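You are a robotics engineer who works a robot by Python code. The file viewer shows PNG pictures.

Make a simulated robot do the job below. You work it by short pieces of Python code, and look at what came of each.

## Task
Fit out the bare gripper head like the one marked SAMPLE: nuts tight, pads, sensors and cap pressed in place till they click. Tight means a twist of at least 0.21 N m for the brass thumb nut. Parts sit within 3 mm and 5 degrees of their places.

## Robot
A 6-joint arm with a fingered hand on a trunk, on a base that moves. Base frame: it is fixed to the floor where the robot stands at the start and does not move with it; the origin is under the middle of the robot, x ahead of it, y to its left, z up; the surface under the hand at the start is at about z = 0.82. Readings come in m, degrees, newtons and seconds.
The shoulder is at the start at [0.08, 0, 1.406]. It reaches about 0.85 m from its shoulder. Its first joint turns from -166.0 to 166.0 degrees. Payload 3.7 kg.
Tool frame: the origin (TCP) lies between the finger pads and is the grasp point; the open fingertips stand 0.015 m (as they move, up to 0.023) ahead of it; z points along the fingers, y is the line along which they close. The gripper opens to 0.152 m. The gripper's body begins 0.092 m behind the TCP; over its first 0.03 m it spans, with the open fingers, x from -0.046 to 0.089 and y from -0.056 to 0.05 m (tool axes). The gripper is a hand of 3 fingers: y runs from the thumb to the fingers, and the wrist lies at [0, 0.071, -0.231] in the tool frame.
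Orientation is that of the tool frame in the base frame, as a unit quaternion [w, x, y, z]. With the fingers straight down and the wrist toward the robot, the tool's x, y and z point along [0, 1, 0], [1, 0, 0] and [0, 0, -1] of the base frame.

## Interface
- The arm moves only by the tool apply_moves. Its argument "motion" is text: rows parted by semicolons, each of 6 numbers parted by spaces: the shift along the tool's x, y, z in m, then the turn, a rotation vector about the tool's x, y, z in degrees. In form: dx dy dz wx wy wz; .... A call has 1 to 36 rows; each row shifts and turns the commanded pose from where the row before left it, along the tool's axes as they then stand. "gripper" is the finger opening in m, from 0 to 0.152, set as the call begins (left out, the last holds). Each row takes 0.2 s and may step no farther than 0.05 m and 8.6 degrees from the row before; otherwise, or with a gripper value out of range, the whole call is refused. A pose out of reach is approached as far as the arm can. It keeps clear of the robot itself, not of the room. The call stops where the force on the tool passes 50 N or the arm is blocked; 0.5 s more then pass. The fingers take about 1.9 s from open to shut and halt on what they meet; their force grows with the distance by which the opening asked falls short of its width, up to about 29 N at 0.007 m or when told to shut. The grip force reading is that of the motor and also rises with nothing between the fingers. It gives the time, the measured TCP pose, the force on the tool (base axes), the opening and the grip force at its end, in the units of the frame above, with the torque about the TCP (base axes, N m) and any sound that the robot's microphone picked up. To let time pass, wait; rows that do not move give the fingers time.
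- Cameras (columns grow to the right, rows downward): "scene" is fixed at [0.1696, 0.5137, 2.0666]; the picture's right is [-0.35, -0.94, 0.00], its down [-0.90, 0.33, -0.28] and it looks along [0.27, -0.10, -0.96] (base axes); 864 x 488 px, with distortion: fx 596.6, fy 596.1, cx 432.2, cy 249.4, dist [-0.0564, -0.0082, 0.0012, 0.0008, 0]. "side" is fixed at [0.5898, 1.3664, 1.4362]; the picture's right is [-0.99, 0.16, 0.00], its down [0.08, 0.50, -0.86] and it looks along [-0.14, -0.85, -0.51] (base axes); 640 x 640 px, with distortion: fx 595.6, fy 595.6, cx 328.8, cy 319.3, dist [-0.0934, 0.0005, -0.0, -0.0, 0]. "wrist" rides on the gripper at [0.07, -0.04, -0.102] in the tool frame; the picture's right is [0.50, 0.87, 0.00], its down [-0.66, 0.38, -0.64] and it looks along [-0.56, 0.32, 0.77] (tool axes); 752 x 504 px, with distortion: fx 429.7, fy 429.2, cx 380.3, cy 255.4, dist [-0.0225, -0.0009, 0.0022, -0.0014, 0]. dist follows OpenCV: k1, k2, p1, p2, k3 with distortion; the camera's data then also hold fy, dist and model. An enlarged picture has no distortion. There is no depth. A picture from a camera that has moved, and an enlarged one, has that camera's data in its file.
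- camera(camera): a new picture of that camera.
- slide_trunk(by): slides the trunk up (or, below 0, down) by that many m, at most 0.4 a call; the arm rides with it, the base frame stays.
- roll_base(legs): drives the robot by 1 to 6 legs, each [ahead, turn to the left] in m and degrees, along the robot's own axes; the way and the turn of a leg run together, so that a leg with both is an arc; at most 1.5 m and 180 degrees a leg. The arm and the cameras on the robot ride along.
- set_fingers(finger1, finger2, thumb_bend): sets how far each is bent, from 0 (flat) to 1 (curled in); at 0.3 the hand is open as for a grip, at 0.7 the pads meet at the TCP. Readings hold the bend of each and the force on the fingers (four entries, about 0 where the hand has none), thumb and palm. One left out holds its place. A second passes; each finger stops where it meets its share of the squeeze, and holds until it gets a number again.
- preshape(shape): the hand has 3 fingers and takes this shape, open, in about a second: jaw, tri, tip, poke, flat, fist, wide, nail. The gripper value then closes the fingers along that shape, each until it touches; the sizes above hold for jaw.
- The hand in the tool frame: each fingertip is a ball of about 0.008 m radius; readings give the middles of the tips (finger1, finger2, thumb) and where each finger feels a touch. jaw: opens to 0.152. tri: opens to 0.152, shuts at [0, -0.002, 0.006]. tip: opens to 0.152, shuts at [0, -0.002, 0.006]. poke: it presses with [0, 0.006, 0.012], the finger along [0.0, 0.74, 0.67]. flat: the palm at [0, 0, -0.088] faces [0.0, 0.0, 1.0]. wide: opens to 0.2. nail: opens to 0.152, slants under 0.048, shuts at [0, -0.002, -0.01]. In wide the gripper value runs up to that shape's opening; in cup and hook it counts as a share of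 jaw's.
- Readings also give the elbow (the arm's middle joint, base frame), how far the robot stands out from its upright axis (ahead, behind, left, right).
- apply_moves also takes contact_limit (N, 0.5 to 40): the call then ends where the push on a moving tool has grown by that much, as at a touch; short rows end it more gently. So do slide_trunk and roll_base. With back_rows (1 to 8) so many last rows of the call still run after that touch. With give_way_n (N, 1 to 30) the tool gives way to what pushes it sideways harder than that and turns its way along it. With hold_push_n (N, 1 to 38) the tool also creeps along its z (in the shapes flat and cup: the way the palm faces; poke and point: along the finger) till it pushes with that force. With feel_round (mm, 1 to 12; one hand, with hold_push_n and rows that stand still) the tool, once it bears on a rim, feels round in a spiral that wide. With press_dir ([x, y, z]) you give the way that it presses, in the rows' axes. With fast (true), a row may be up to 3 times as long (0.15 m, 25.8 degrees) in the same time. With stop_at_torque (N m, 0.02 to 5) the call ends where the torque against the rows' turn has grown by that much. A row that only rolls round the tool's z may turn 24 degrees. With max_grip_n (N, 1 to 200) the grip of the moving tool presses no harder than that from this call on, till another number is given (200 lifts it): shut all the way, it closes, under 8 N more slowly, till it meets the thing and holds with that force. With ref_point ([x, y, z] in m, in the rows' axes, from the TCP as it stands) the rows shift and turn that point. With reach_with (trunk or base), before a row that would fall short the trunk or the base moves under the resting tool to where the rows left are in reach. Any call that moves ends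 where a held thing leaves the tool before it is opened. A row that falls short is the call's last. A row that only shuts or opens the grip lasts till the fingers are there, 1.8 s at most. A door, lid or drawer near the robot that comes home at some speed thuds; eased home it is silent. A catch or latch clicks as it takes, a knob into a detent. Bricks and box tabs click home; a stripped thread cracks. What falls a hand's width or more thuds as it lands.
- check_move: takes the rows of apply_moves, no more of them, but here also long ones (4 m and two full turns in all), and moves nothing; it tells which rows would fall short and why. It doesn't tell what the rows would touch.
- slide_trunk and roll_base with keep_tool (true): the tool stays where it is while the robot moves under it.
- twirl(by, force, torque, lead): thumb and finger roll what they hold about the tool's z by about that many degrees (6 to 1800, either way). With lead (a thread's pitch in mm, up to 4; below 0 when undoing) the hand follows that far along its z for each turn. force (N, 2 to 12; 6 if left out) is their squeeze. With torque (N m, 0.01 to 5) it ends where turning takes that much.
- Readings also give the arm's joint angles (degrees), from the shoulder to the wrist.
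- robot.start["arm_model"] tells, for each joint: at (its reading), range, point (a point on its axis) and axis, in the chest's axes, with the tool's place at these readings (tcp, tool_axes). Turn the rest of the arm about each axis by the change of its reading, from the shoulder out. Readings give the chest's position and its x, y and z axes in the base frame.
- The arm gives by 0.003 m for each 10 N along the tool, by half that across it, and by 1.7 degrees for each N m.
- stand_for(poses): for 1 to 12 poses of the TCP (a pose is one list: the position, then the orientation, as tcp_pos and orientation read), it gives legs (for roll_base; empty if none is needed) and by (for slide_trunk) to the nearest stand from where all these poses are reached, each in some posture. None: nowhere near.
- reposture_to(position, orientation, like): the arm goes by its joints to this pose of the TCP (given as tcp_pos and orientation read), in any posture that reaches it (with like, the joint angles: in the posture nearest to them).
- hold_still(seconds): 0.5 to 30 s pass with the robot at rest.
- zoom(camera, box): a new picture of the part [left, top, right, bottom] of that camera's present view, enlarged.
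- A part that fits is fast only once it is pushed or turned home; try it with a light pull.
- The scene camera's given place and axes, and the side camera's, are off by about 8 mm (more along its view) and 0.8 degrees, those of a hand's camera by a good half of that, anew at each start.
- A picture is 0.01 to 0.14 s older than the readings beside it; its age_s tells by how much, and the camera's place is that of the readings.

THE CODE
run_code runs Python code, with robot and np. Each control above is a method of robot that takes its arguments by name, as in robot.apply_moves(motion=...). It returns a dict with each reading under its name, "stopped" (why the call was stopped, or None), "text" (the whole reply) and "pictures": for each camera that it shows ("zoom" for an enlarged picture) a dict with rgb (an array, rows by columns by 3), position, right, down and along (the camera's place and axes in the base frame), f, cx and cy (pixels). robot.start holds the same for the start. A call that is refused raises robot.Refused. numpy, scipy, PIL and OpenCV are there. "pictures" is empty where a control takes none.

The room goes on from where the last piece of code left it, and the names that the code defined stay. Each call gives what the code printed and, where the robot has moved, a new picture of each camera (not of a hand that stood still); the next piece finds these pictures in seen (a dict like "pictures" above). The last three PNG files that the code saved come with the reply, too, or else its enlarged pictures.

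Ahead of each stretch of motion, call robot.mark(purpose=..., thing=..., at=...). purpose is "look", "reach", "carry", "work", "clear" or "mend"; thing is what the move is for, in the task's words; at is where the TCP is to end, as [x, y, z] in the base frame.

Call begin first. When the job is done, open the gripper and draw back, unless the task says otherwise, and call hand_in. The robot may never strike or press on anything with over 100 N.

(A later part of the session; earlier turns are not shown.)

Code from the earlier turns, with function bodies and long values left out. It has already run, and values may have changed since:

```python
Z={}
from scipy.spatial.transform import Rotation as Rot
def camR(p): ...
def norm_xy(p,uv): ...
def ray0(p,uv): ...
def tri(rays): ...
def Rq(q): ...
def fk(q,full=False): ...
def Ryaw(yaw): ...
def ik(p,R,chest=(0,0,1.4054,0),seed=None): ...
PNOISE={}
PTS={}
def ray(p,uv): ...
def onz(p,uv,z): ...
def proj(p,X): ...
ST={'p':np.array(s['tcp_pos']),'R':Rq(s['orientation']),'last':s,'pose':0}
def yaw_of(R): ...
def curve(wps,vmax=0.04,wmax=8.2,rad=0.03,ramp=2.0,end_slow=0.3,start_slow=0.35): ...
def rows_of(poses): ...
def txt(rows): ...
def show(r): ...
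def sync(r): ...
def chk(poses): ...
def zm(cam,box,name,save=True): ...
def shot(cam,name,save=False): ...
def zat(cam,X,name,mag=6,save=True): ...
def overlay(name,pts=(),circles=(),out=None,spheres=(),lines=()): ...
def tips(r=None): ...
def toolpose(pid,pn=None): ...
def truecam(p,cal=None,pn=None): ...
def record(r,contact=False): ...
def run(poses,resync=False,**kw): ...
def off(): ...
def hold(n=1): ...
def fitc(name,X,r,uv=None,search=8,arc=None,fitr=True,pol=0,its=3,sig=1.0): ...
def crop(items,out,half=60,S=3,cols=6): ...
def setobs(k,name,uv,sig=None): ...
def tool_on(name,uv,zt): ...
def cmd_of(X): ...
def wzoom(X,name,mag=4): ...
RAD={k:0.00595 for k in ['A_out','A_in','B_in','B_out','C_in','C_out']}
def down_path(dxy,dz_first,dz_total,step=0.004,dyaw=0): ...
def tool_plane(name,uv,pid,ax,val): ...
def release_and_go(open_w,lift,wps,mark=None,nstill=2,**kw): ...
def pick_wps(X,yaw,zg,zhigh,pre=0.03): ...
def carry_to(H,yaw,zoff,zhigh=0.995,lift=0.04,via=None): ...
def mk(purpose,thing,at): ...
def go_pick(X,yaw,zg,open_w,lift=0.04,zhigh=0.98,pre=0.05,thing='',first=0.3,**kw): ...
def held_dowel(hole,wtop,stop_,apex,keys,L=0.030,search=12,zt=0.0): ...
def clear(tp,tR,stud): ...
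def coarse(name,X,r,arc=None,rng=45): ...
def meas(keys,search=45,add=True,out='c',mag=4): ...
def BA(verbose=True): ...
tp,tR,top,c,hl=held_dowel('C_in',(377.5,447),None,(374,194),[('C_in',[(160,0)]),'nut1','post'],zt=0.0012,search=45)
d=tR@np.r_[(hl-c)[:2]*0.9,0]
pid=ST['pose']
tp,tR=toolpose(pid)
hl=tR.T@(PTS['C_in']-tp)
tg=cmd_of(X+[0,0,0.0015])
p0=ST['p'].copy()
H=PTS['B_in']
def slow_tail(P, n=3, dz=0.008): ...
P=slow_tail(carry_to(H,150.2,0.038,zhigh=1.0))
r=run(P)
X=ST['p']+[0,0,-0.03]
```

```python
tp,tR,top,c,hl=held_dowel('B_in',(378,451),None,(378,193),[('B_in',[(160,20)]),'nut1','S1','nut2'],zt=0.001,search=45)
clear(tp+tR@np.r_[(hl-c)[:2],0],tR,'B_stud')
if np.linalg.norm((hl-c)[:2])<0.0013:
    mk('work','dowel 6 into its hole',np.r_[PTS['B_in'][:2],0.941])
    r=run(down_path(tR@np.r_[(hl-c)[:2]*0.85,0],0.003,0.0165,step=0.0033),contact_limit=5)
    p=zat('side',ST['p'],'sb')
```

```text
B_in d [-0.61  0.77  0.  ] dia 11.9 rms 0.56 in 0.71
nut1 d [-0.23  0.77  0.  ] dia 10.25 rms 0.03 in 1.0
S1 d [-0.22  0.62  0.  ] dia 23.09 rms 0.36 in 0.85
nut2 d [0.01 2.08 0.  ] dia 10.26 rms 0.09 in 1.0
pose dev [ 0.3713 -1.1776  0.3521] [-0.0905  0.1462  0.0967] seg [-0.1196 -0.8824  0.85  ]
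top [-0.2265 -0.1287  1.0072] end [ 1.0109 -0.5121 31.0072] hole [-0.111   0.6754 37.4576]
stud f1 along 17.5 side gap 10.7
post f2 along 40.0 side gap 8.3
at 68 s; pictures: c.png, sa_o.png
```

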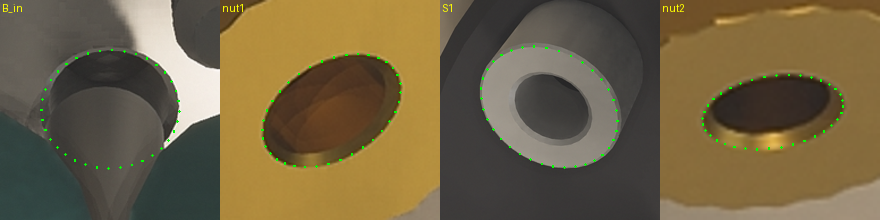

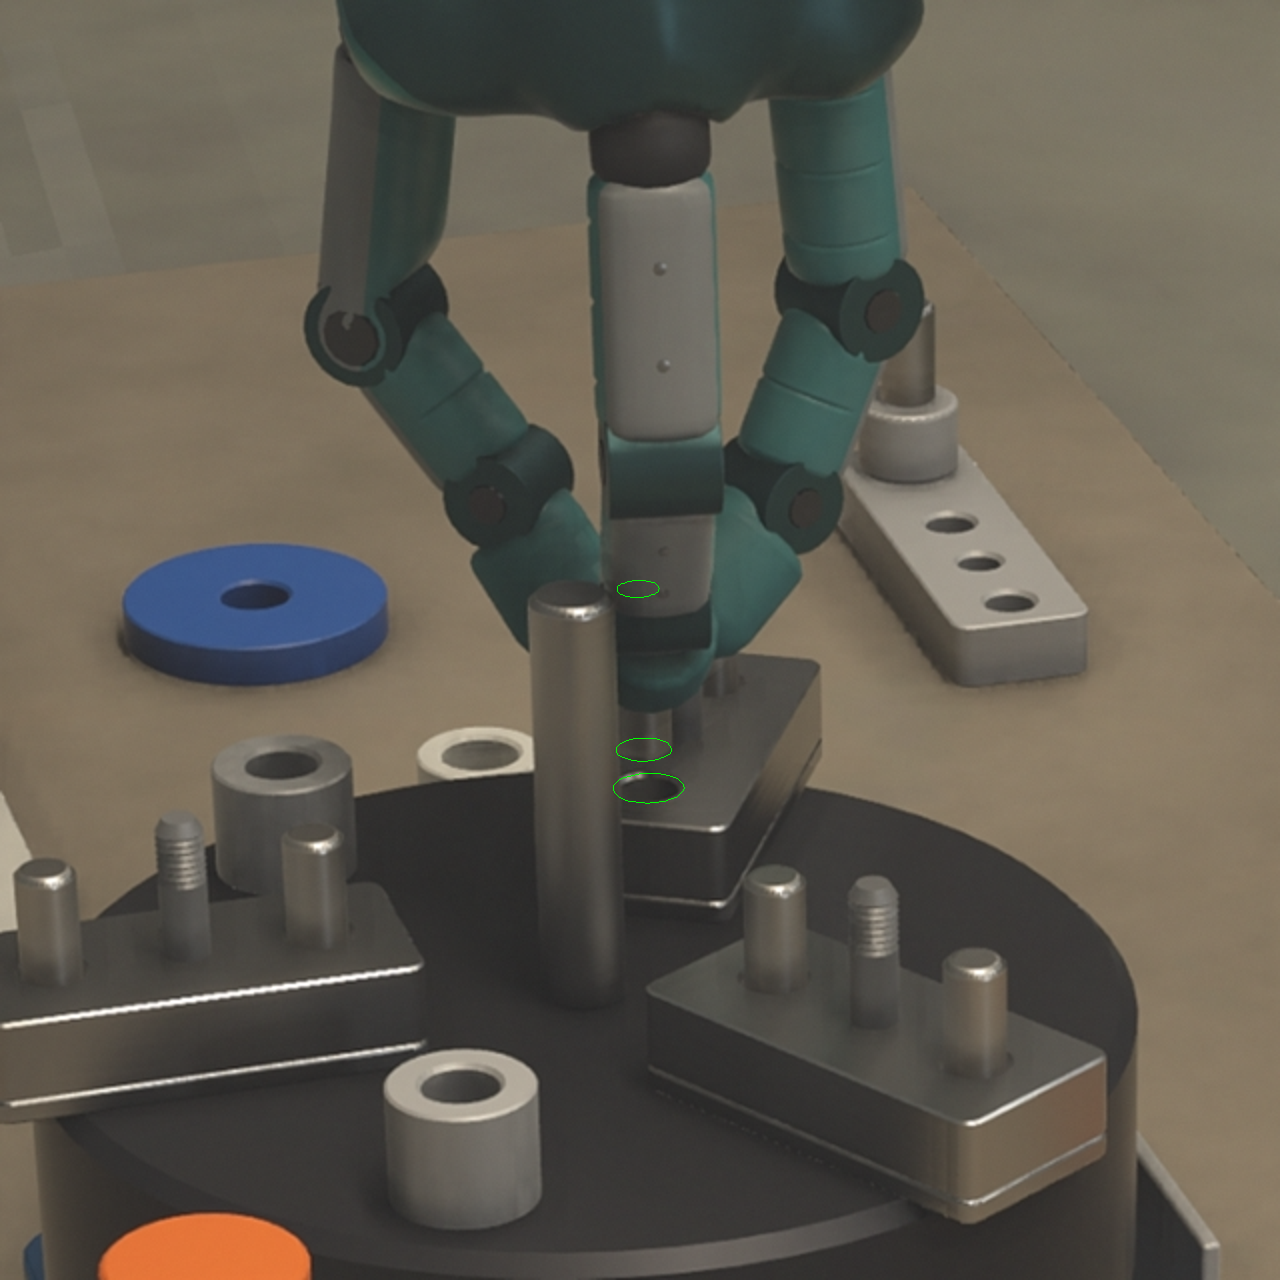

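```python
mk('work','dowel 6 into its hole',np.r_[PTS['B_in'][:2],0.942])
r=run(down_path(tR@np.array([-0.0009,0.001,0]),0.004,0.0158,step=0.0025,dyaw=0.6),contact_limit=5)
p=zat('side',ST['p'],'sb')
```

```text
t=70.2 pos=[0.4921 0.2652 0.944 ] d_cmd=[-0.9004 -1.0935  1.3241] yaw=150.93 tilt=[-0.1  -0.06] F=[-0.6, -1.0, 0.5] T=[-0.01, 0.01, 0.02] w=0.0088 gf=14.6 ff=[12.6, 12.0, 0.0, 0.0, 12.7, 0.0] q=[-40.5, 30.3, 0.0, 77.1, -37.1, -91.0, -116.6] h=1.4052 stop=None
   >> ['touch: [[0.0051, 0.0019, 0.0046], [-0.0037, 0.0023, 0.0055], [0.0007, -0.0056, 0.0053]]', "joints allow a turn about the tool's z of: [50.0, -50.0]"]
at 70 s; pictures: scene, wrist, side, sb.png
```

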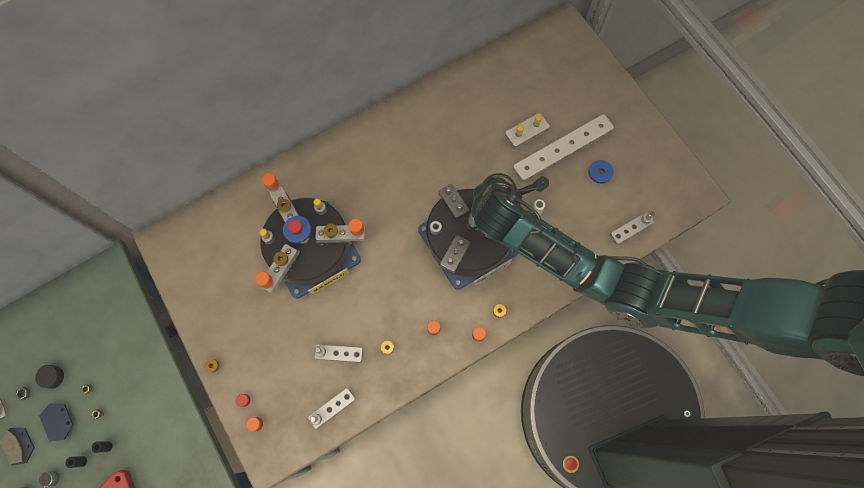

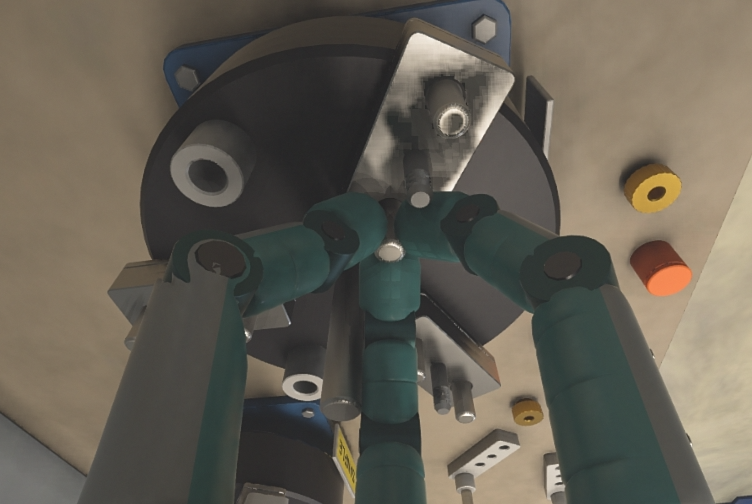

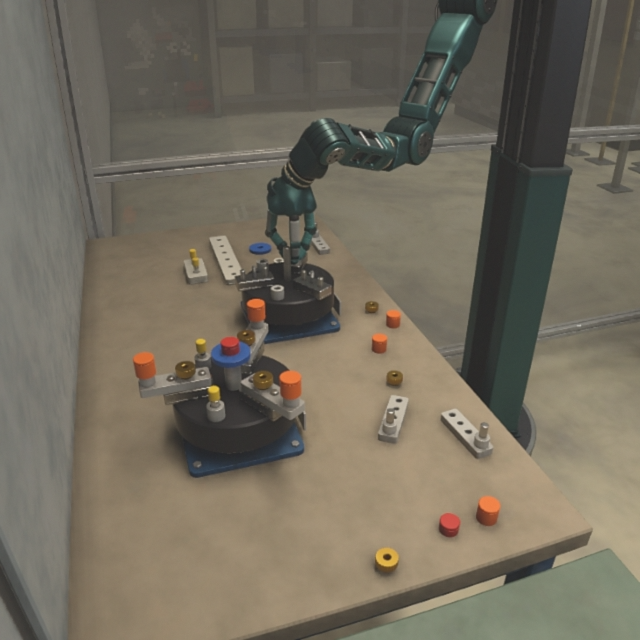

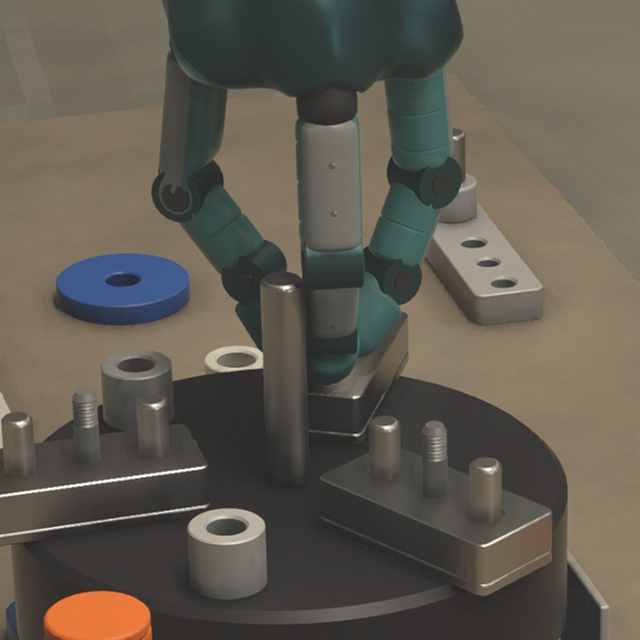

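```python
Z['sc0']=dict(robot.start['pictures']['scene'],cam='scene');Z['sd0']=dict(robot.start['pictures']['side'],cam='side')
for uv in [(254,487),(500,340),(728,208),(135,235),(571,4)]: print('table',uv,onz('sc0',uv,0.82))
for uv in [(600,326),(523,410),(702,400),(594,447)]: print('base',uv,onz('sc0',uv,0.25),onz('sc0',uv,0.05))
for uv in [(615,277),(305,470)]: print('leg',onz('sc0',uv,0.0))
def post_dir(j): v=PTS[j+'_pin']-PTS[j+'_h1'];return np.degrees(np.arctan2(v[1],v[0]))%360,np.linalg.norm(v[:2])
for j in ['j1','j2','j3']: print(j,post_dir(j),PTS[j+'_h1'],PTS[j+'_pin'])
for k in ['nut1','nut2','nut3','pad1','pad2','pad3','cap','disc','spacer','sen1','sen2','S1','S2','A_stud','post','sm_cap','sm_padA','sm_nutA','sm_sen1','sm_sen2','sm_dAo']: print(k,PTS[k])
def ik_any(p,yaw,chest):
    az=np.degrees(np.arctan2(p[1]-chest[1]-0.08*np.sin(np.radians(chest[3])),p[0]-chest[0]-0.08*np.cos(np.radians(chest[3]))))
    rel=(yaw-az+180)%360-180
    q,e=ik(p,Ryaw(yaw),chest,[-(az-chest[3]),30,0,60,-35*np.sin(np.radians(rel)),-85,np.clip(-rel,-165,165)])
    return q,e,rel
SL={'A':9.8,'B':249.8,'C':129.7}
def grip_pt(h1,ang,s=0.040): return h1[:2]+s*np.array([np.cos(np.radians(ang)),np.sin(np.radians(ang))])
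def table_for(stand):
    for nm,h1,ang,z in [(j,PTS[j+'_h1'],post_dir(j)[0],0.836) for j in ['j1','j2','j3']]+[(s_,PTS[s_+'_in'],SL[s_],0.95) for s_ in 'ABC']:
        out=[]
        for k in range(6):
            yaw=ang+90+60*k;ok=[]
            for h in (1.30,1.35,1.405,1.44,1.475):
                q,e,rel=ik_any(np.r_[grip_pt(h1,ang),z],yaw,(stand[0],stand[1],h,stand[2]))
                ok.append('+' if e<0.5 and q[3]>15 and q[5]>-112 and abs(q[6])<169 else '.')
            out.append(f"k{k}:{rel:5.0f} {''.join(ok)}")
        print(nm,' | '.join(out))
print('stand1');table_for((0,0,0))
print('stand2');table_for((0.02,0.37,5))
```

```text
table (254, 487) [0.1845 0.9042 0.82  ]
table (500, 340) [0.2784 0.3266 0.82  ]
table (728, 208) [ 0.3628 -0.278   0.82  ]
table (135, 235) [0.8    1.0073 0.82  ]
table (571, 4) [ 1.0001 -0.1822  0.82  ]
base (600, 326) [ 0.2564 -0.0625  0.25  ] [ 0.2666 -0.125   0.05  ]
base (523, 410) [0.1126 0.2616 0.25  ] [0.1072 0.2343 0.05  ]
base (702, 400) [-0.0621 -0.2536  0.25  ] [-0.0865 -0.3368  0.05  ]
base (594, 447) [-0.0622  0.1093  0.25  ] [-0.0866  0.0655  0.05  ]
leg [ 0.4099 -0.2689  0.    ]
leg [0.1898 0.9804 0.    ]
j1 (np.float64(279.17692852146695), np.float64(0.07625120492884338)) [ 0.3924 -0.0057  0.8335] [ 0.4046 -0.081   0.8711]
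j2 (np.float64(64.56219449152863), np.float64(0.07571775517937265)) [0.3586 0.6195 0.8335] [0.3911 0.6879 0.8711]
j3 (np.float64(105.27510270620253), np.float64(0.07578936378997538)) [0.2845 0.6674 0.8335] [0.2646 0.7405 0.8711]
nut1 [0.3358 0.3049 0.8367]
nut2 [0.3493 0.5546 0.8367]
nut3 [0.4475 0.9145 0.8367]
pad1 [0.305  0.3652 0.8455]
pad2 [0.3522 0.4494 0.8455]
pad3 [0.3006 0.863  0.8455]
cap [0.3557 0.8723 0.8351]
disc [ 0.549  -0.0418  0.8289]
spacer [0.5138 0.1378 0.871 ]
sen1 [0.7091 0.0516 0.8706]
sen2 [0.7005 0.1009 0.8706]
S1 [0.5543 0.2502 0.9232]
S2 [0.5331 0.3729 0.9232]
A_stud [0.573  0.3169 0.9449]
post [0.5084 0.3056 0.975 ]
sm_cap [0.6175 0.6374 0.9804]
sm_padA [0.7355 0.6586 0.9775]
sm_nutA [0.6826 0.6499 0.9524]
sm_sen1 [0.6631 0.5834 0.9507]
sm_sen2 [0.642  0.7057 0.9505]
sm_dAo [0.7045 0.653  0.9385]
stand1
j1 k0:   17 ..... | k1:   77 ..+++ | k2:  137 +++++ | k3: -163 +++++ | k4: -103 .++++ | k5:  -43 ....+
j2 k0:   89 ..... | k1:  149 ..... | k2: -151 ..... | k3:  -91 ..... | k4:  -31 ..... | k5:   29 .....
j3 k0:  121 ..... | k1: -179 ..... | k2: -119 ..... | k3:  -59 ..... | k4:    1 ..... | k5:   61 .....
A k0:   68 ..... | k1:  128 +++.. | k2: -172 ...+. | k3: -112 ++... | k4:  -52 ..... | k5:    8 .....
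B k0:  -50 ..... | k1:   10 ..... | k2:   70 ....+ | k3:  130 +++++ | k4: -170 ...++ | k5: -110 .++++
C k0:  175 ..... | k1: -125 +++++ | k2:  -65 ..+.. | k3:   -5 ..... | k4:   55 ..... | k5:  115 +++++
stand2
j1 k0:   64 +.... | k1:  124 +++.. | k2: -176 ....+ | k3: -116 +++.. | k4:  -56 +.... | k5:    4 .....
j2 k0:  109 +++++ | k1:  169 +++++ | k2: -131 +++++ | k3:  -71 ..+++ | k4:  -11 ...+. | k5:   49 ...++
j3 k0:  133 +++++ | k1: -167 +++++ | k2: -107 +++++ | k3:  -47 ...++ | k4:   13 ....+ | k5:   73 ..+++
A k0:  106 +++++ | k1:  166 +++++ | k2: -134 +++++ | k3:  -74 ..+++ | k4:  -14 ..... | k5:   46 ...+.
B k0:    1 ..... | k1:   61 ..... | k2:  121 .++++ | k3: -179 ..... | k4: -119 .++++ | k5:  -59 .....
C k0: -139 .++++ | k1:  -79 ..... | k2:  -19 ..... | k3:   41 ..... | k4:  101 ...++ | k5:  161 +++++
at 70 s; pictures: none, as the robot has not moved
```

```python
def virt(X,yaw,stand,h):
    c=ST['last']['chest position'];b=ST['last']['robot x, y, heading']
    R=Rot.from_euler('z',b[2]-stand[2],degrees=True).as_matrix()
    return R@(np.array(X)-[stand[0],stand[1],h])+np.array(c),yaw-stand[2]+b[2]
def vchk(X,yaw,stand,h,lab=''):
    p,y=virt(X,yaw,stand,h);y=ST['yaw']+((y-ST['yaw']+180)%360-180)
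    # go by an arc at constant bearing, as a few long rows
    sh=np.array([0.08,0.0]);a0=np.arctan2(*(ST['p'][:2]-sh)[::-1]);r0=np.linalg.norm(ST['p'][:2]-sh);a1=np.arctan2(*(p[:2]-sh)[::-1]);r1=np.linalg.norm(p[:2]-sh)
    rel0=ST['yaw']-np.degrees(a0);rel1=(y-np.degrees(a1)+180)%360-180
    P=[]
    for t in np.linspace(0,1,7)[1:]:
        a=a0+(a1-a0)*t;rr=r0+(r1-r0)*t;P.append((np.r_[sh+rr*np.array([np.cos(a),np.sin(a)]),ST['p'][2]+(p[2]-ST['p'][2])*t],np.degrees(a)+rel0+(rel1-rel0)*t))
    rows,_,_=rows_of(P);r=robot.check_move(motion=txt(rows));q,e,rel=ik_any(X,yaw,(stand[0],stand[1],h,stand[2]))
    print(lab,h,'rel',round(rel),'q',q.round(0),'e',round(e,1),'|',r['text'].split('fingertips')[0].strip()[:230])
st=(0.05,0.355,0)
def azs(X,st): return np.degrees(np.arctan2(X[1]-st[1]-0.08*np.sin(np.radians(st[2])),X[0]-st[0]-0.08*np.cos(np.radians(st[2]))))
for k,z,rels,hs in [('pad1',0.845,(100,130,160),(1.405,1.475)),('nut1',0.838,(100,130),(1.405,1.475)),('sen1',0.87,(165,),(1.2,1.25)),('nut3',0.838,(165,),(1.2,1.25)),('C_stud',0.955,(90,130,165),(1.405,1.475)),('B_stud',0.955,(90,165),(1.475,))]:
    for h in hs:
        for rel in rels: vchk(np.r_[PTS[k][:2],z],azs(PTS[k],st)+rel,st,h,k)
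for z in (0.937,0.975): vchk(np.r_[grip_pt(PTS['B_in'],SL['B']),z],SL['B']+210,(0,0,0),1.475,'B k2')
```

```text
pad1 1.405 rel 100 q [ -26.  -21.    0.  119.  -40. -105.  -85.] e 0.0 | every row is in reach
pad1 1.405 rel 130 q [ -26.  -27.    0.  123.  -38.  -83. -107.] e 0.0 | would fall short: row 6 (row 6: the arm would meet the robot's body; short by 0.031 m and 2.0 degrees; the last pose is in reach with the trunk moved by 0.05 m; with reach_with the robot looks for a place from which the rows are i
pad1 1.405 rel 160 q [ -16.  -32.    0.  125.  -24.  -60. -142.] e 0.0 | would fall short: row 6 (row 6: the arm would meet the robot's body; short by 0.059 m and 2.0 degrees; no clear posture reaches the last pose from here; it does with the base 0.1 m ahead and 0.0 to the left; it does with the tool 
pad1 1.475 rel 100 q [-26. -19.   0. 102. -39. -93. -76.] e 0.0 | every row is in reach
pad1 1.475 rel 130 q [-26. -25.   0. 106. -40. -72. -98.] e 0.0 | would fall short: row 6 (row 6: the arm would meet the robot's body; short by 0.026 m and 1.0 degrees; another posture of the arm reaches the last pose; with reach_with the robot looks for a place from which the rows are in reach)
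pad1 1.475 rel 160 q [ -16.  -30.    0.  108.  -28.  -47. -134.] e 0.0 | would fall short: row 6 (row 6: the arm would meet the robot's body; short by 0.061 m and 2.0 degrees; no clear posture reaches the last pose from here; it does with the base 0.1 m ahead and 0.0 to the left; it does with the tool 
nut1 1.405 rel 100 q [  -6.  -15.    0.  113.  -40. -102.  -88.] e 0.0 | every row is in reach
nut1 1.405 rel 130 q [  -4.  -21.    0.  117.  -37.  -81. -111.] e 0.0 | every row is in reach
nut1 1.475 rel 100 q [ -6. -13.   0.  96. -39. -91. -79.] e 0.0 | every row is in reach
nut1 1.475 rel 130 q [  -4.  -19.    0.  101.  -39.  -70. -102.] e 0.0 | every row is in reach
sen1 1.2 rel 165 q [  26.   64.    0.   37.  -12.  -63. -162.] e 0.0 | every row is in reach
sen1 1.25 rel 165 q [  26.   65.    0.   24.  -14.  -51. -158.] e 0.0 | every row is in reach
nut3 1.2 rel 165 q [ -62.   59.    0.   41.  -12.  -62. -161.] e 0.0 | every row is in reach
nut3 1.25 rel 165 q [ -62.   61.    0.   27.  -14.  -50. -158.] e 0.0 | every row is in reach
C_stud 1.405 rel 90 q [ -11.    9.    0.  112.  -45. -115. -103.] e 21.1 | would fall short: row 5, 6 (row 5: joint 5 at its end (1 is at the shoulder); short by 0.006 m and 1.0 degrees; the last pose is in reach with the trunk moved by 0.05 m; with reach_with the robot looks for a place from which the r
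C_stud 1.405 rel 130 q [ -11.    4.    0.  120.  -35. -100. -133.] e 0.0 | every row is in reach
C_stud 1.405 rel 165 q [  -4.   -0.    0.  125.  -12.  -87. -165.] e 0.0 | every row is in reach
C_stud 1.475 rel 90 q [ -12.    8.    0.   99.  -42. -111.  -92.] e 0.0 | every row is in reach
C_stud 1.475 rel 130 q [ -11.    0.    0.  109.  -34.  -87. -124.] e 0.0 | every row is in reach
C_stud 1.475 rel 165 q [  -4.   -4.    0.  114.  -13.  -71. -161.] e 0.0 | every row is in reach
B_stud 1.475 rel 90 q [   7.   14.    0.   91.  -42. -108.  -92.] e 0.0 | every row is in reach
B_stud 1.475 rel 165 q [  14.    2.    0.  107.  -12.  -71. -161.] e 0.0 | every row is in reach
B k2 1.475 rel 70 q [ -37.   36.    0.   50.  -36. -104.  -66.] e 0.0 | every row is in reach
B k2 1.475 rel 70 q [ -37.   35.    0.   61.  -38. -112.  -72.] e 0.0 | every row is in reach
at 70 s; pictures: scene, wrist, side
```

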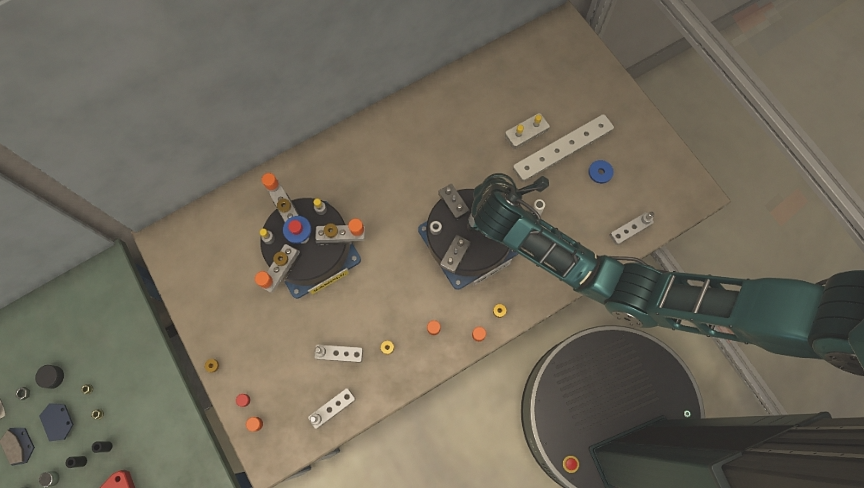

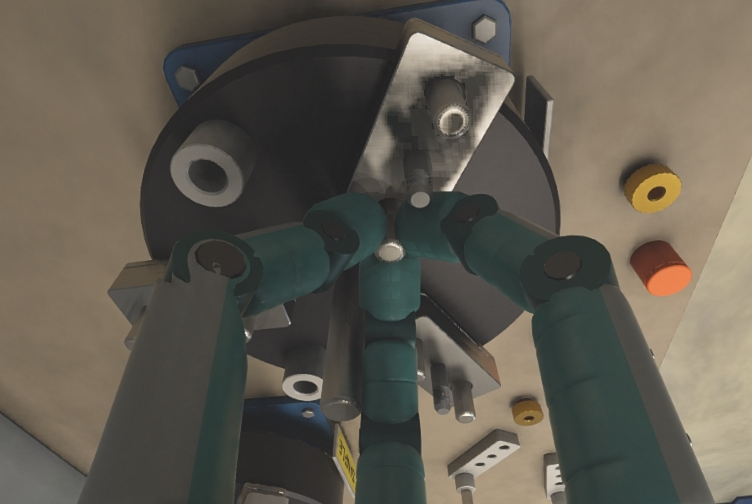

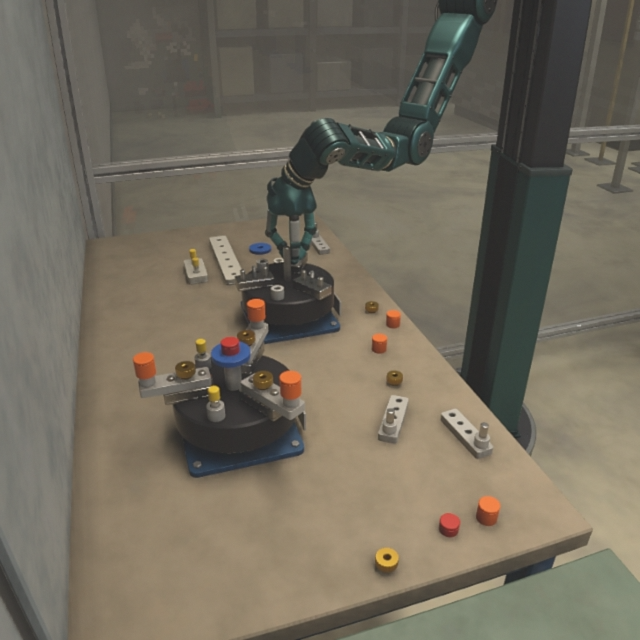

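```python
cs=[onz('sc_j1',uv,0.8335) for uv in [(262,349),(474,226),(348,254),(388,323)]]
a=np.radians(279.2);u=np.array([np.cos(a),np.sin(a),0]);n=np.array([-u[1],u[0],0])
print([(round((c-PTS['j1_h1'])@u*1000,1),round((c-PTS['j1_h1'])@n*1000,1)) for c in cs])
def dirv(a): return np.array([np.cos(np.radians(a)),np.sin(np.radians(a)),0.])
mk('clear','dowel 6',ST['p']+[0,0,0.05]);r=run(hold(1),gripper=0.016)
p0=ST['p'].copy()
r=run(curve([(p0+[0,0,0.045],ST['yaw'],0.012),(p0+[-0.012,-0.035,0.05],148)],vmax=0.03,start_slow=0.25,end_slow=0.6))
al=post_dir('j1')[0];yw=al+210-360
G=PTS['j1_h1']+0.041*dirv(al)-0.008*dirv(yw+60)
tg=cmd_of(np.r_[G[:2],0.862]);mk('reach','jaw 1',np.r_[G[:2],0.836])
P=slow_tail(curve([(np.r_[tg[:2]+[0.015,0.06],0.945],yw+3,0.05),(np.r_[tg[:2],0.91],yw,0.02),(tg,yw)],start_slow=0.6,end_slow=0.3));chk(P)
r=run(P,gripper=0.064);print(r['fingertips'])
p=zat('side',ST['p']+[0,0,-0.02],'sa');p=zat('scene',ST['p']+[0,0,-0.02],'sb')
```

```text
[(np.float64(-10.5), np.float64(0.7)), (np.float64(86.9), np.float64(-0.3)), (np.float64(39.4), np.float64(14.9)), (np.float64(36.1), np.float64(-15.1))]
t=71.5 pos=[0.4921 0.2654 0.9441] d_cmd=[-0.9004 -0.8935  1.4241] yaw=150.93 tilt=[-0.1  -0.06] F=[0.3, -0.2, 0.2] T=[-0.01, -0.02, 0.05] w=0.0162 gf=0.1 ff=[0.1, 0.4, 0.0, 0.1, 0.1, 0.0] q=[-40.5, 30.3, 0.0, 77.1, -37.1, -91.0, -116.6] h=1.4052 stop=None
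   >> ['mean force: [-0.5, -0.3, -0.07]', 'touch: [-, [-0.038, 0.0119, -0.0251], -]', "joints allow a turn about the tool's z of: [50.0, -50.0]"]
t=72.9 pos=[0.4809 0.2316 0.9937] d_cmd=[-0.1004  0.3065  1.0241] yaw=148.25 tilt=[0.3  0.17] F=[0.0, 0.6, 0.8] T=[0.0, -0.01, -0.02] w=0.0154 gf=0.1 ff=[0.0, 0.0, 0.1, 0.1, 0.0, 0.0] q=[-38.2, 27.8, 0.0, 93.1, -38.1, -101.5, -124.4] h=1.4053 stop=None
   >> ["joints allow a turn about the tool's z of: [20.0, -50.0]"]
14 rows; every row is in reach
fingertips at the last pose, as now bent (base frame): [[0.392, -0.048, 0.856], [0.413, -0.03, 0.856], [0.418, -0.058, 0.856]]
t=76.1 pos=[ 0.4071 -0.047   0.8605] d_cmd=[ 0.1497 -2.9448 -0.65  ] yaw=129.15 tilt=[-0.15  0.07] F=[0.3, -0.2, -1.1] T=[0.02, 0.01, 0.02] w=0.0633 gf=0.1 ff=[0.0, 0.1, 0.1, 0.0, 0.0, 0.0] q=[-1.7, -2.4, 0.0, 106.1, -31.3, -78.7, -128.2] h=1.4052 stop=None
   >> ["joints allow a turn about the tool's z of: [60.0, -30.0]"]
[[0.0356, 0.0197, 0.0056], [-0.035, 0.0202, 0.0056], [0.0004, -0.0404, 0.0064]]
at 76 s; pictures: scene, wrist, side, sa.png, sb.png
```

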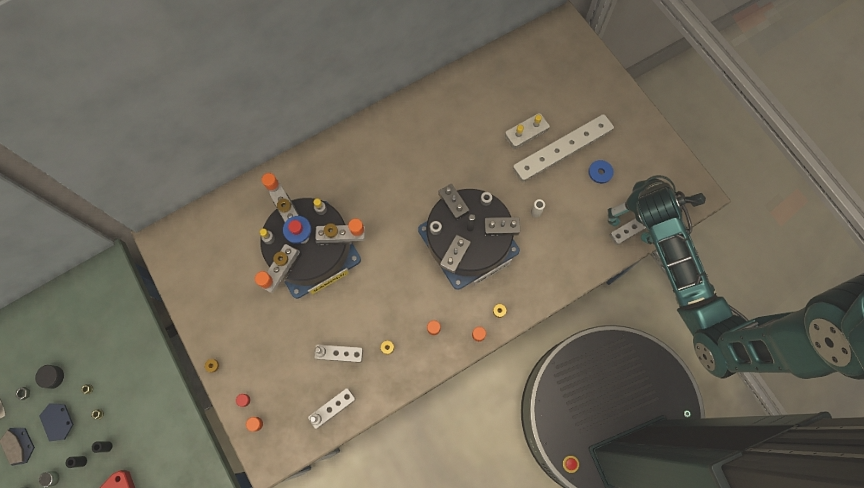

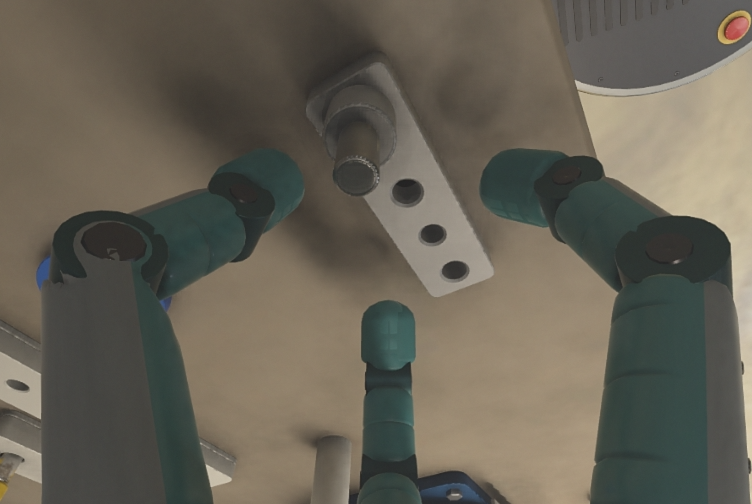

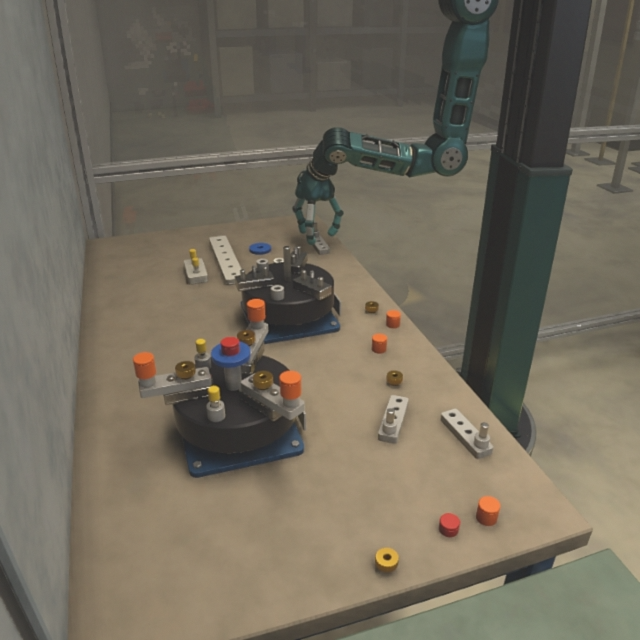

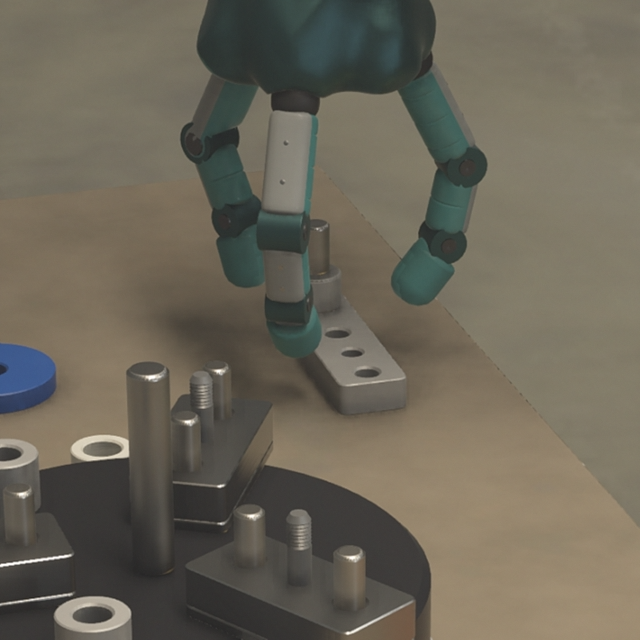

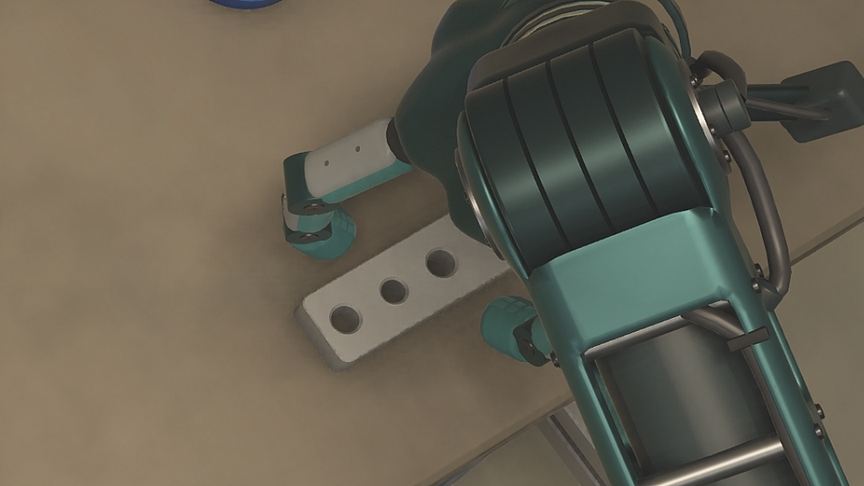

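```python
for j in ['j1','j2','j3']:
    RAD.update({j+'_h1':0.0063,j+'_h2':0.0057,j+'_h3':0.0063})
meas(['j1_h1','j1_h2','j1_h3']);BA(False);pid=ST['pose'];print(PNOISE[pid][:3]*1000)
tp,tR=toolpose(pid)
for k in ['j1_h1','j1_h2','j1_h3']: print(k,PTS[k],tR.T@(PTS[k]-tp)*1000)
zat('side',PTS['post']+[0,0,-0.04],'sa',6,False)
overlay('sa',circles=[(np.r_[PTS[k][:2],0.9385],0.0036) for k in ['A_out','A_in','B_in','B_out','C_in','C_out']])
p=zm('wrist',[280,40,520,200],'wa',False)
a=post_dir('j1')[0];u=dirv(a);n=dirv(a+90);h=PTS['j1_h1']
def rect(z,s0=-0.0105,s1=0.087,w=0.015): return [np.r_[(h+s*u+l*n)[:2],z] for s,l in [(s0,w),(s1,w),(s1,-w),(s0,-w),(s0,w)]]
overlay('wa',lines=[rect(h[2]),rect(h[2]-0.014)])
```

```text
j1_h1 d [-0.02  1.82  0.  ] dia 12.49 rms 0.21 in 0.95
j1_h2 d [0.05 1.68 0.  ] dia 11.16 rms 0.19 in 0.88
j1_h3 d [-0.01  1.52  0.  ] dia 12.58 rms 0.13 in 1.0
[ 0.0249 -2.0433 -0.0346]
j1_h1 [ 0.3924 -0.0058  0.8334] [-14.1716  40.4081  27.742 ]
j1_h2 [ 0.3958 -0.0276  0.8334] [-3.054  21.3991 27.7241]
j1_h3 [ 0.3992 -0.0493  0.8334] [ 8.0504  2.3994 27.6953]
at 76 s; pictures: c.png, sa_o.png, wa_o.png
```

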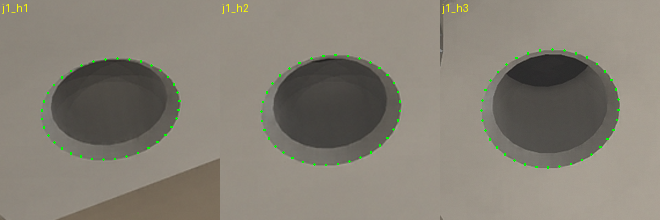

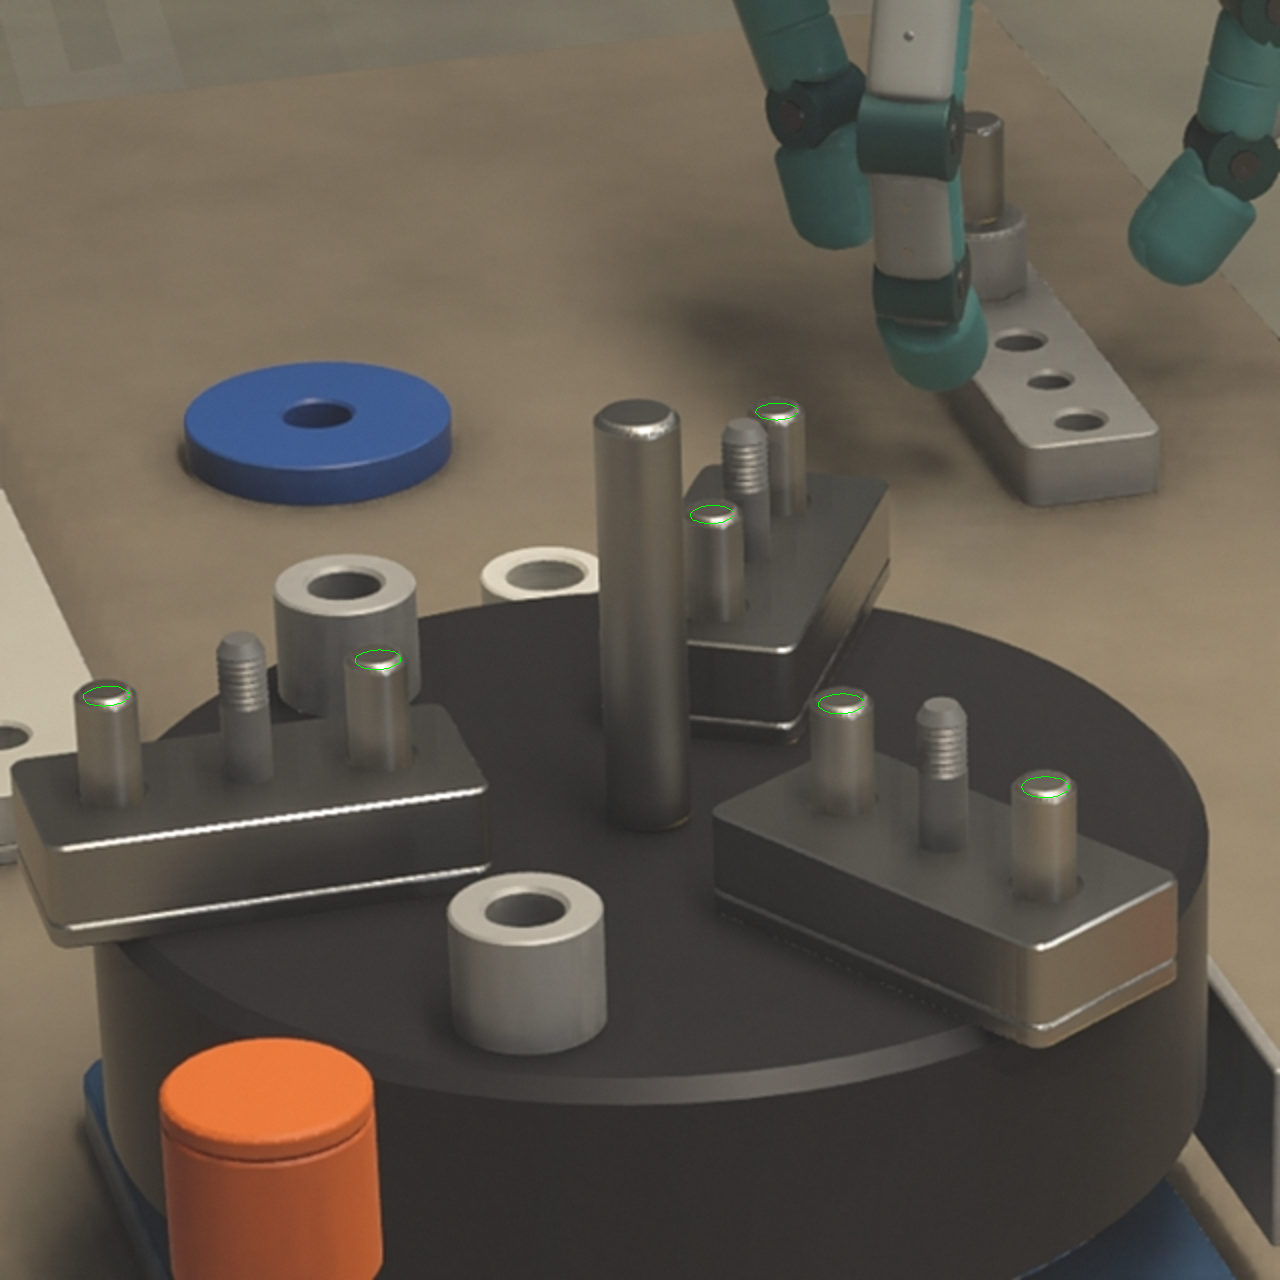

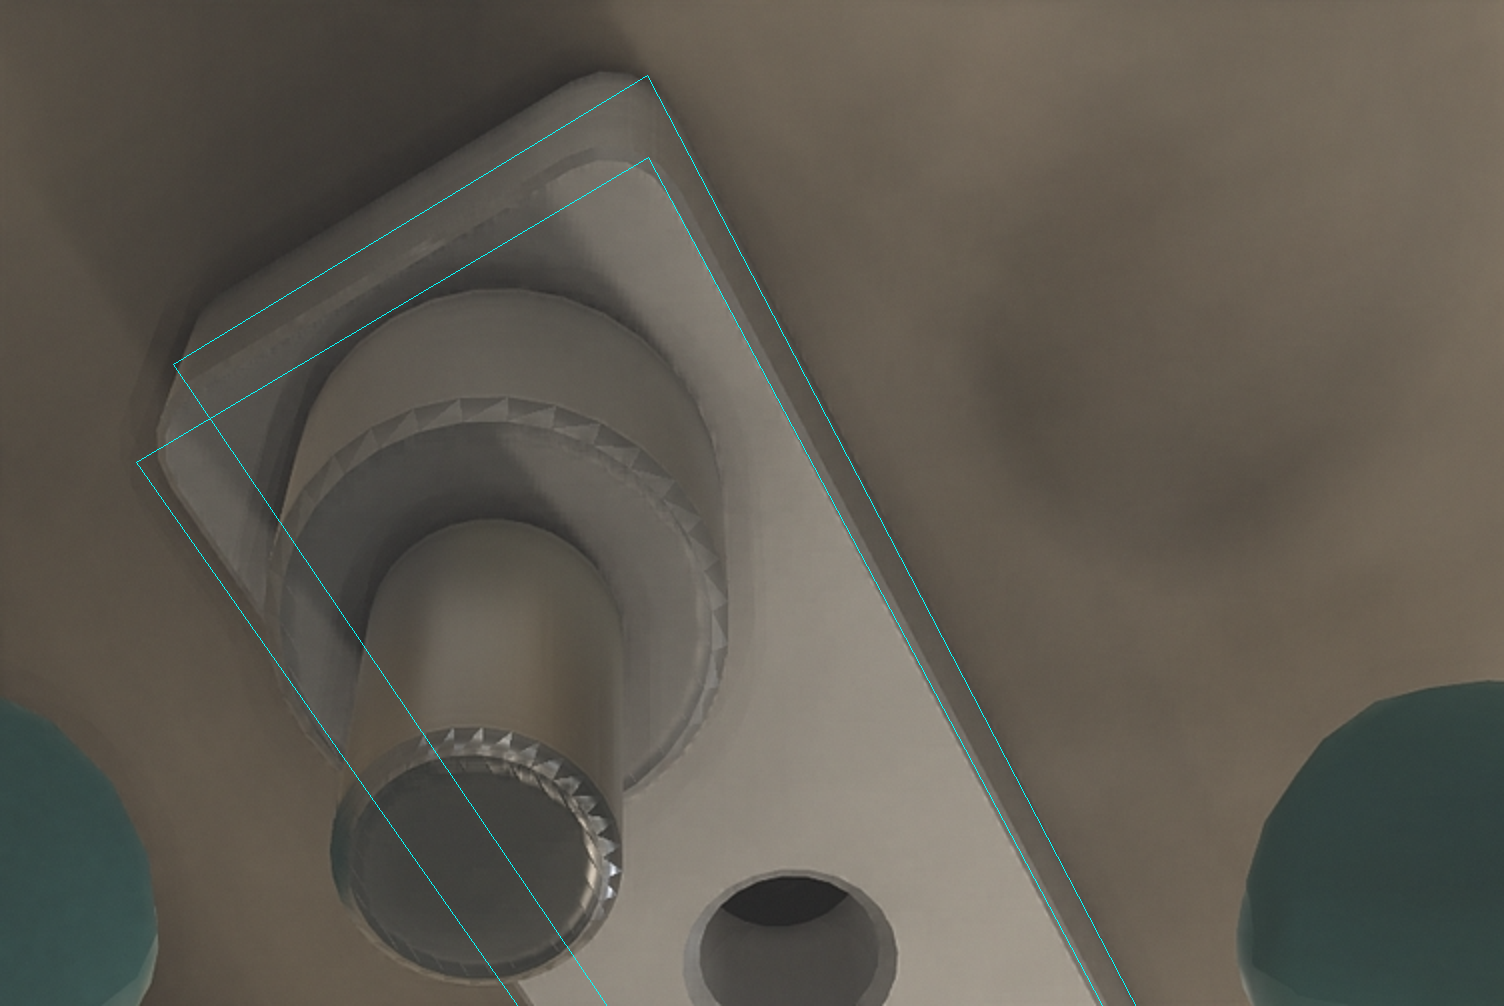

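```python
P=down_path([0,0],0.008,0.021,step=0.005)+[(ST['p']+[0,0,-0.0235],ST['yaw']),(ST['p']+[0,0,-0.0255],ST['yaw'])]
r=run(P,contact_limit=8)
p=zat('side',ST['p']+[0,0,-0.01],'sa')
```

```text
t=77.8 pos=[ 0.4072 -0.0451  0.837 ] d_cmd=[ 0.2497 -1.0448  1.35  ] yaw=129.15 tilt=[-0.15  0.07] F=[0.9, -0.3, 1.2] T=[0.04, -0.04, -0.05] w=0.0636 gf=0.0 ff=[0.0, 1.1, 0.0, 0.0, 0.1, 0.0] q=[-2.0, -2.6, 0.0, 100.9, -32.1, -74.2, -125.1] h=1.4053 stop=None
   >> ['touch: [-, [-0.0347, 0.0196, 0.0165], -]', "joints allow a turn about the tool's z of: [70.0, -30.0]"]
at 78 s; pictures: scene, wrist, side, sa.png
```

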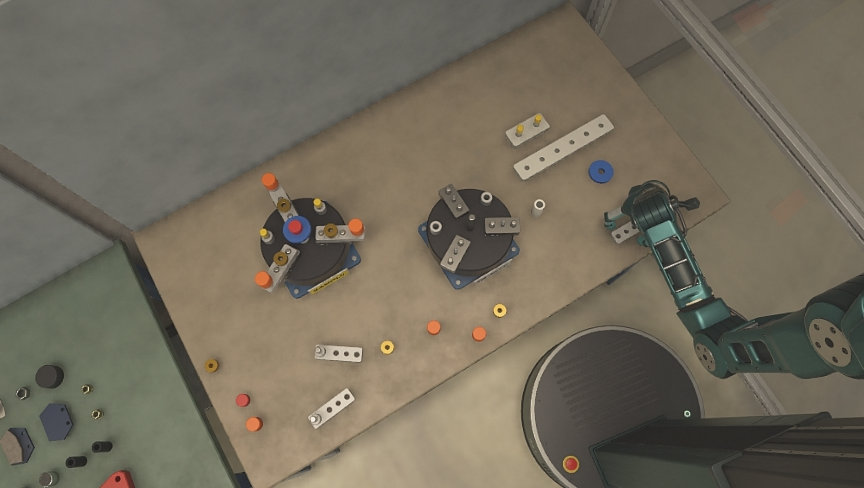

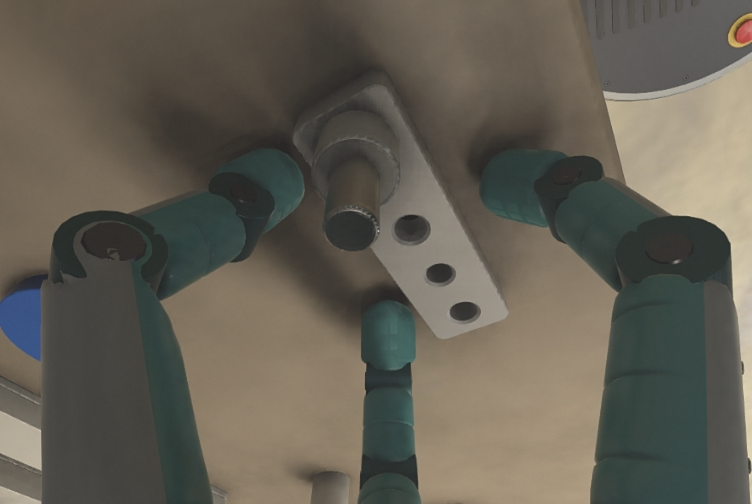

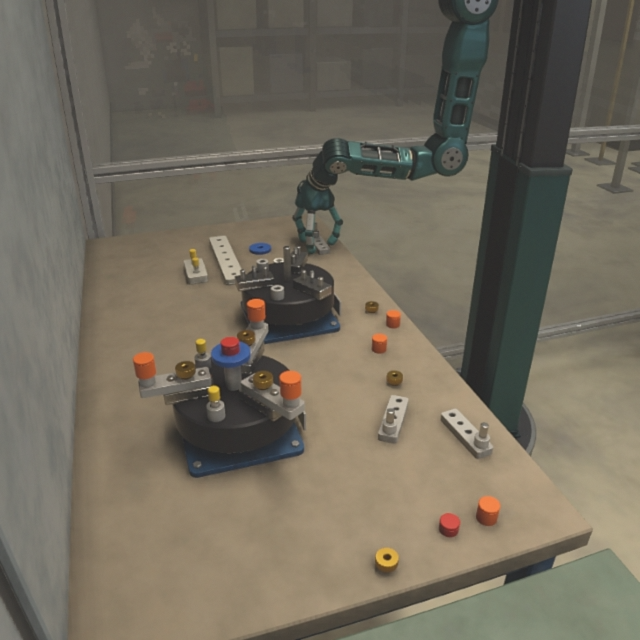

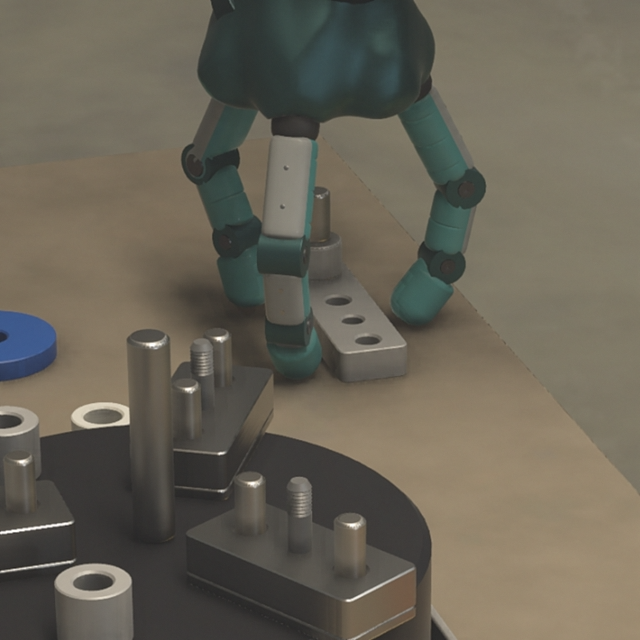

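```python
r=run(hold(1),gripper=0.0,max_grip_n=15);print(r['fingertips'])
p=zat('side',ST['p']+[0,0,-0.01],'sa')
```

```text
t=79.3 pos=[ 0.407  -0.0449  0.8372] d_cmd=[ 0.0497 -0.8448  1.55  ] yaw=129.26 tilt=[-0.15  0.07] F=[0.4, -0.5, 0.6] T=[-0.02, -0.01, 0.02] w=0.0386 gf=13.3 ff=[1.2, 1.0, 0.0, 0.0, 0.5, 0.1] q=[-2.0, -2.6, 0.0, 101.0, -32.0, -74.2, -125.1] h=1.4052 stop=None
   >> ['mean force: [-0.01, 0.27, 1.12]', 'touch: [[0.0207, 0.0126, 0.0059], [-0.0136, 0.0151, 0.0066], [0.0075, -0.0248, 0.0059]]', "joints allow a turn about the tool's z of: [70.0, -30.0]"]
[[0.0266, 0.0159, 0.0056], [-0.0205, 0.0117, 0.0062], [0.0003, -0.0279, 0.0062]]
at 79 s; pictures: scene, wrist, side, sa.png
```

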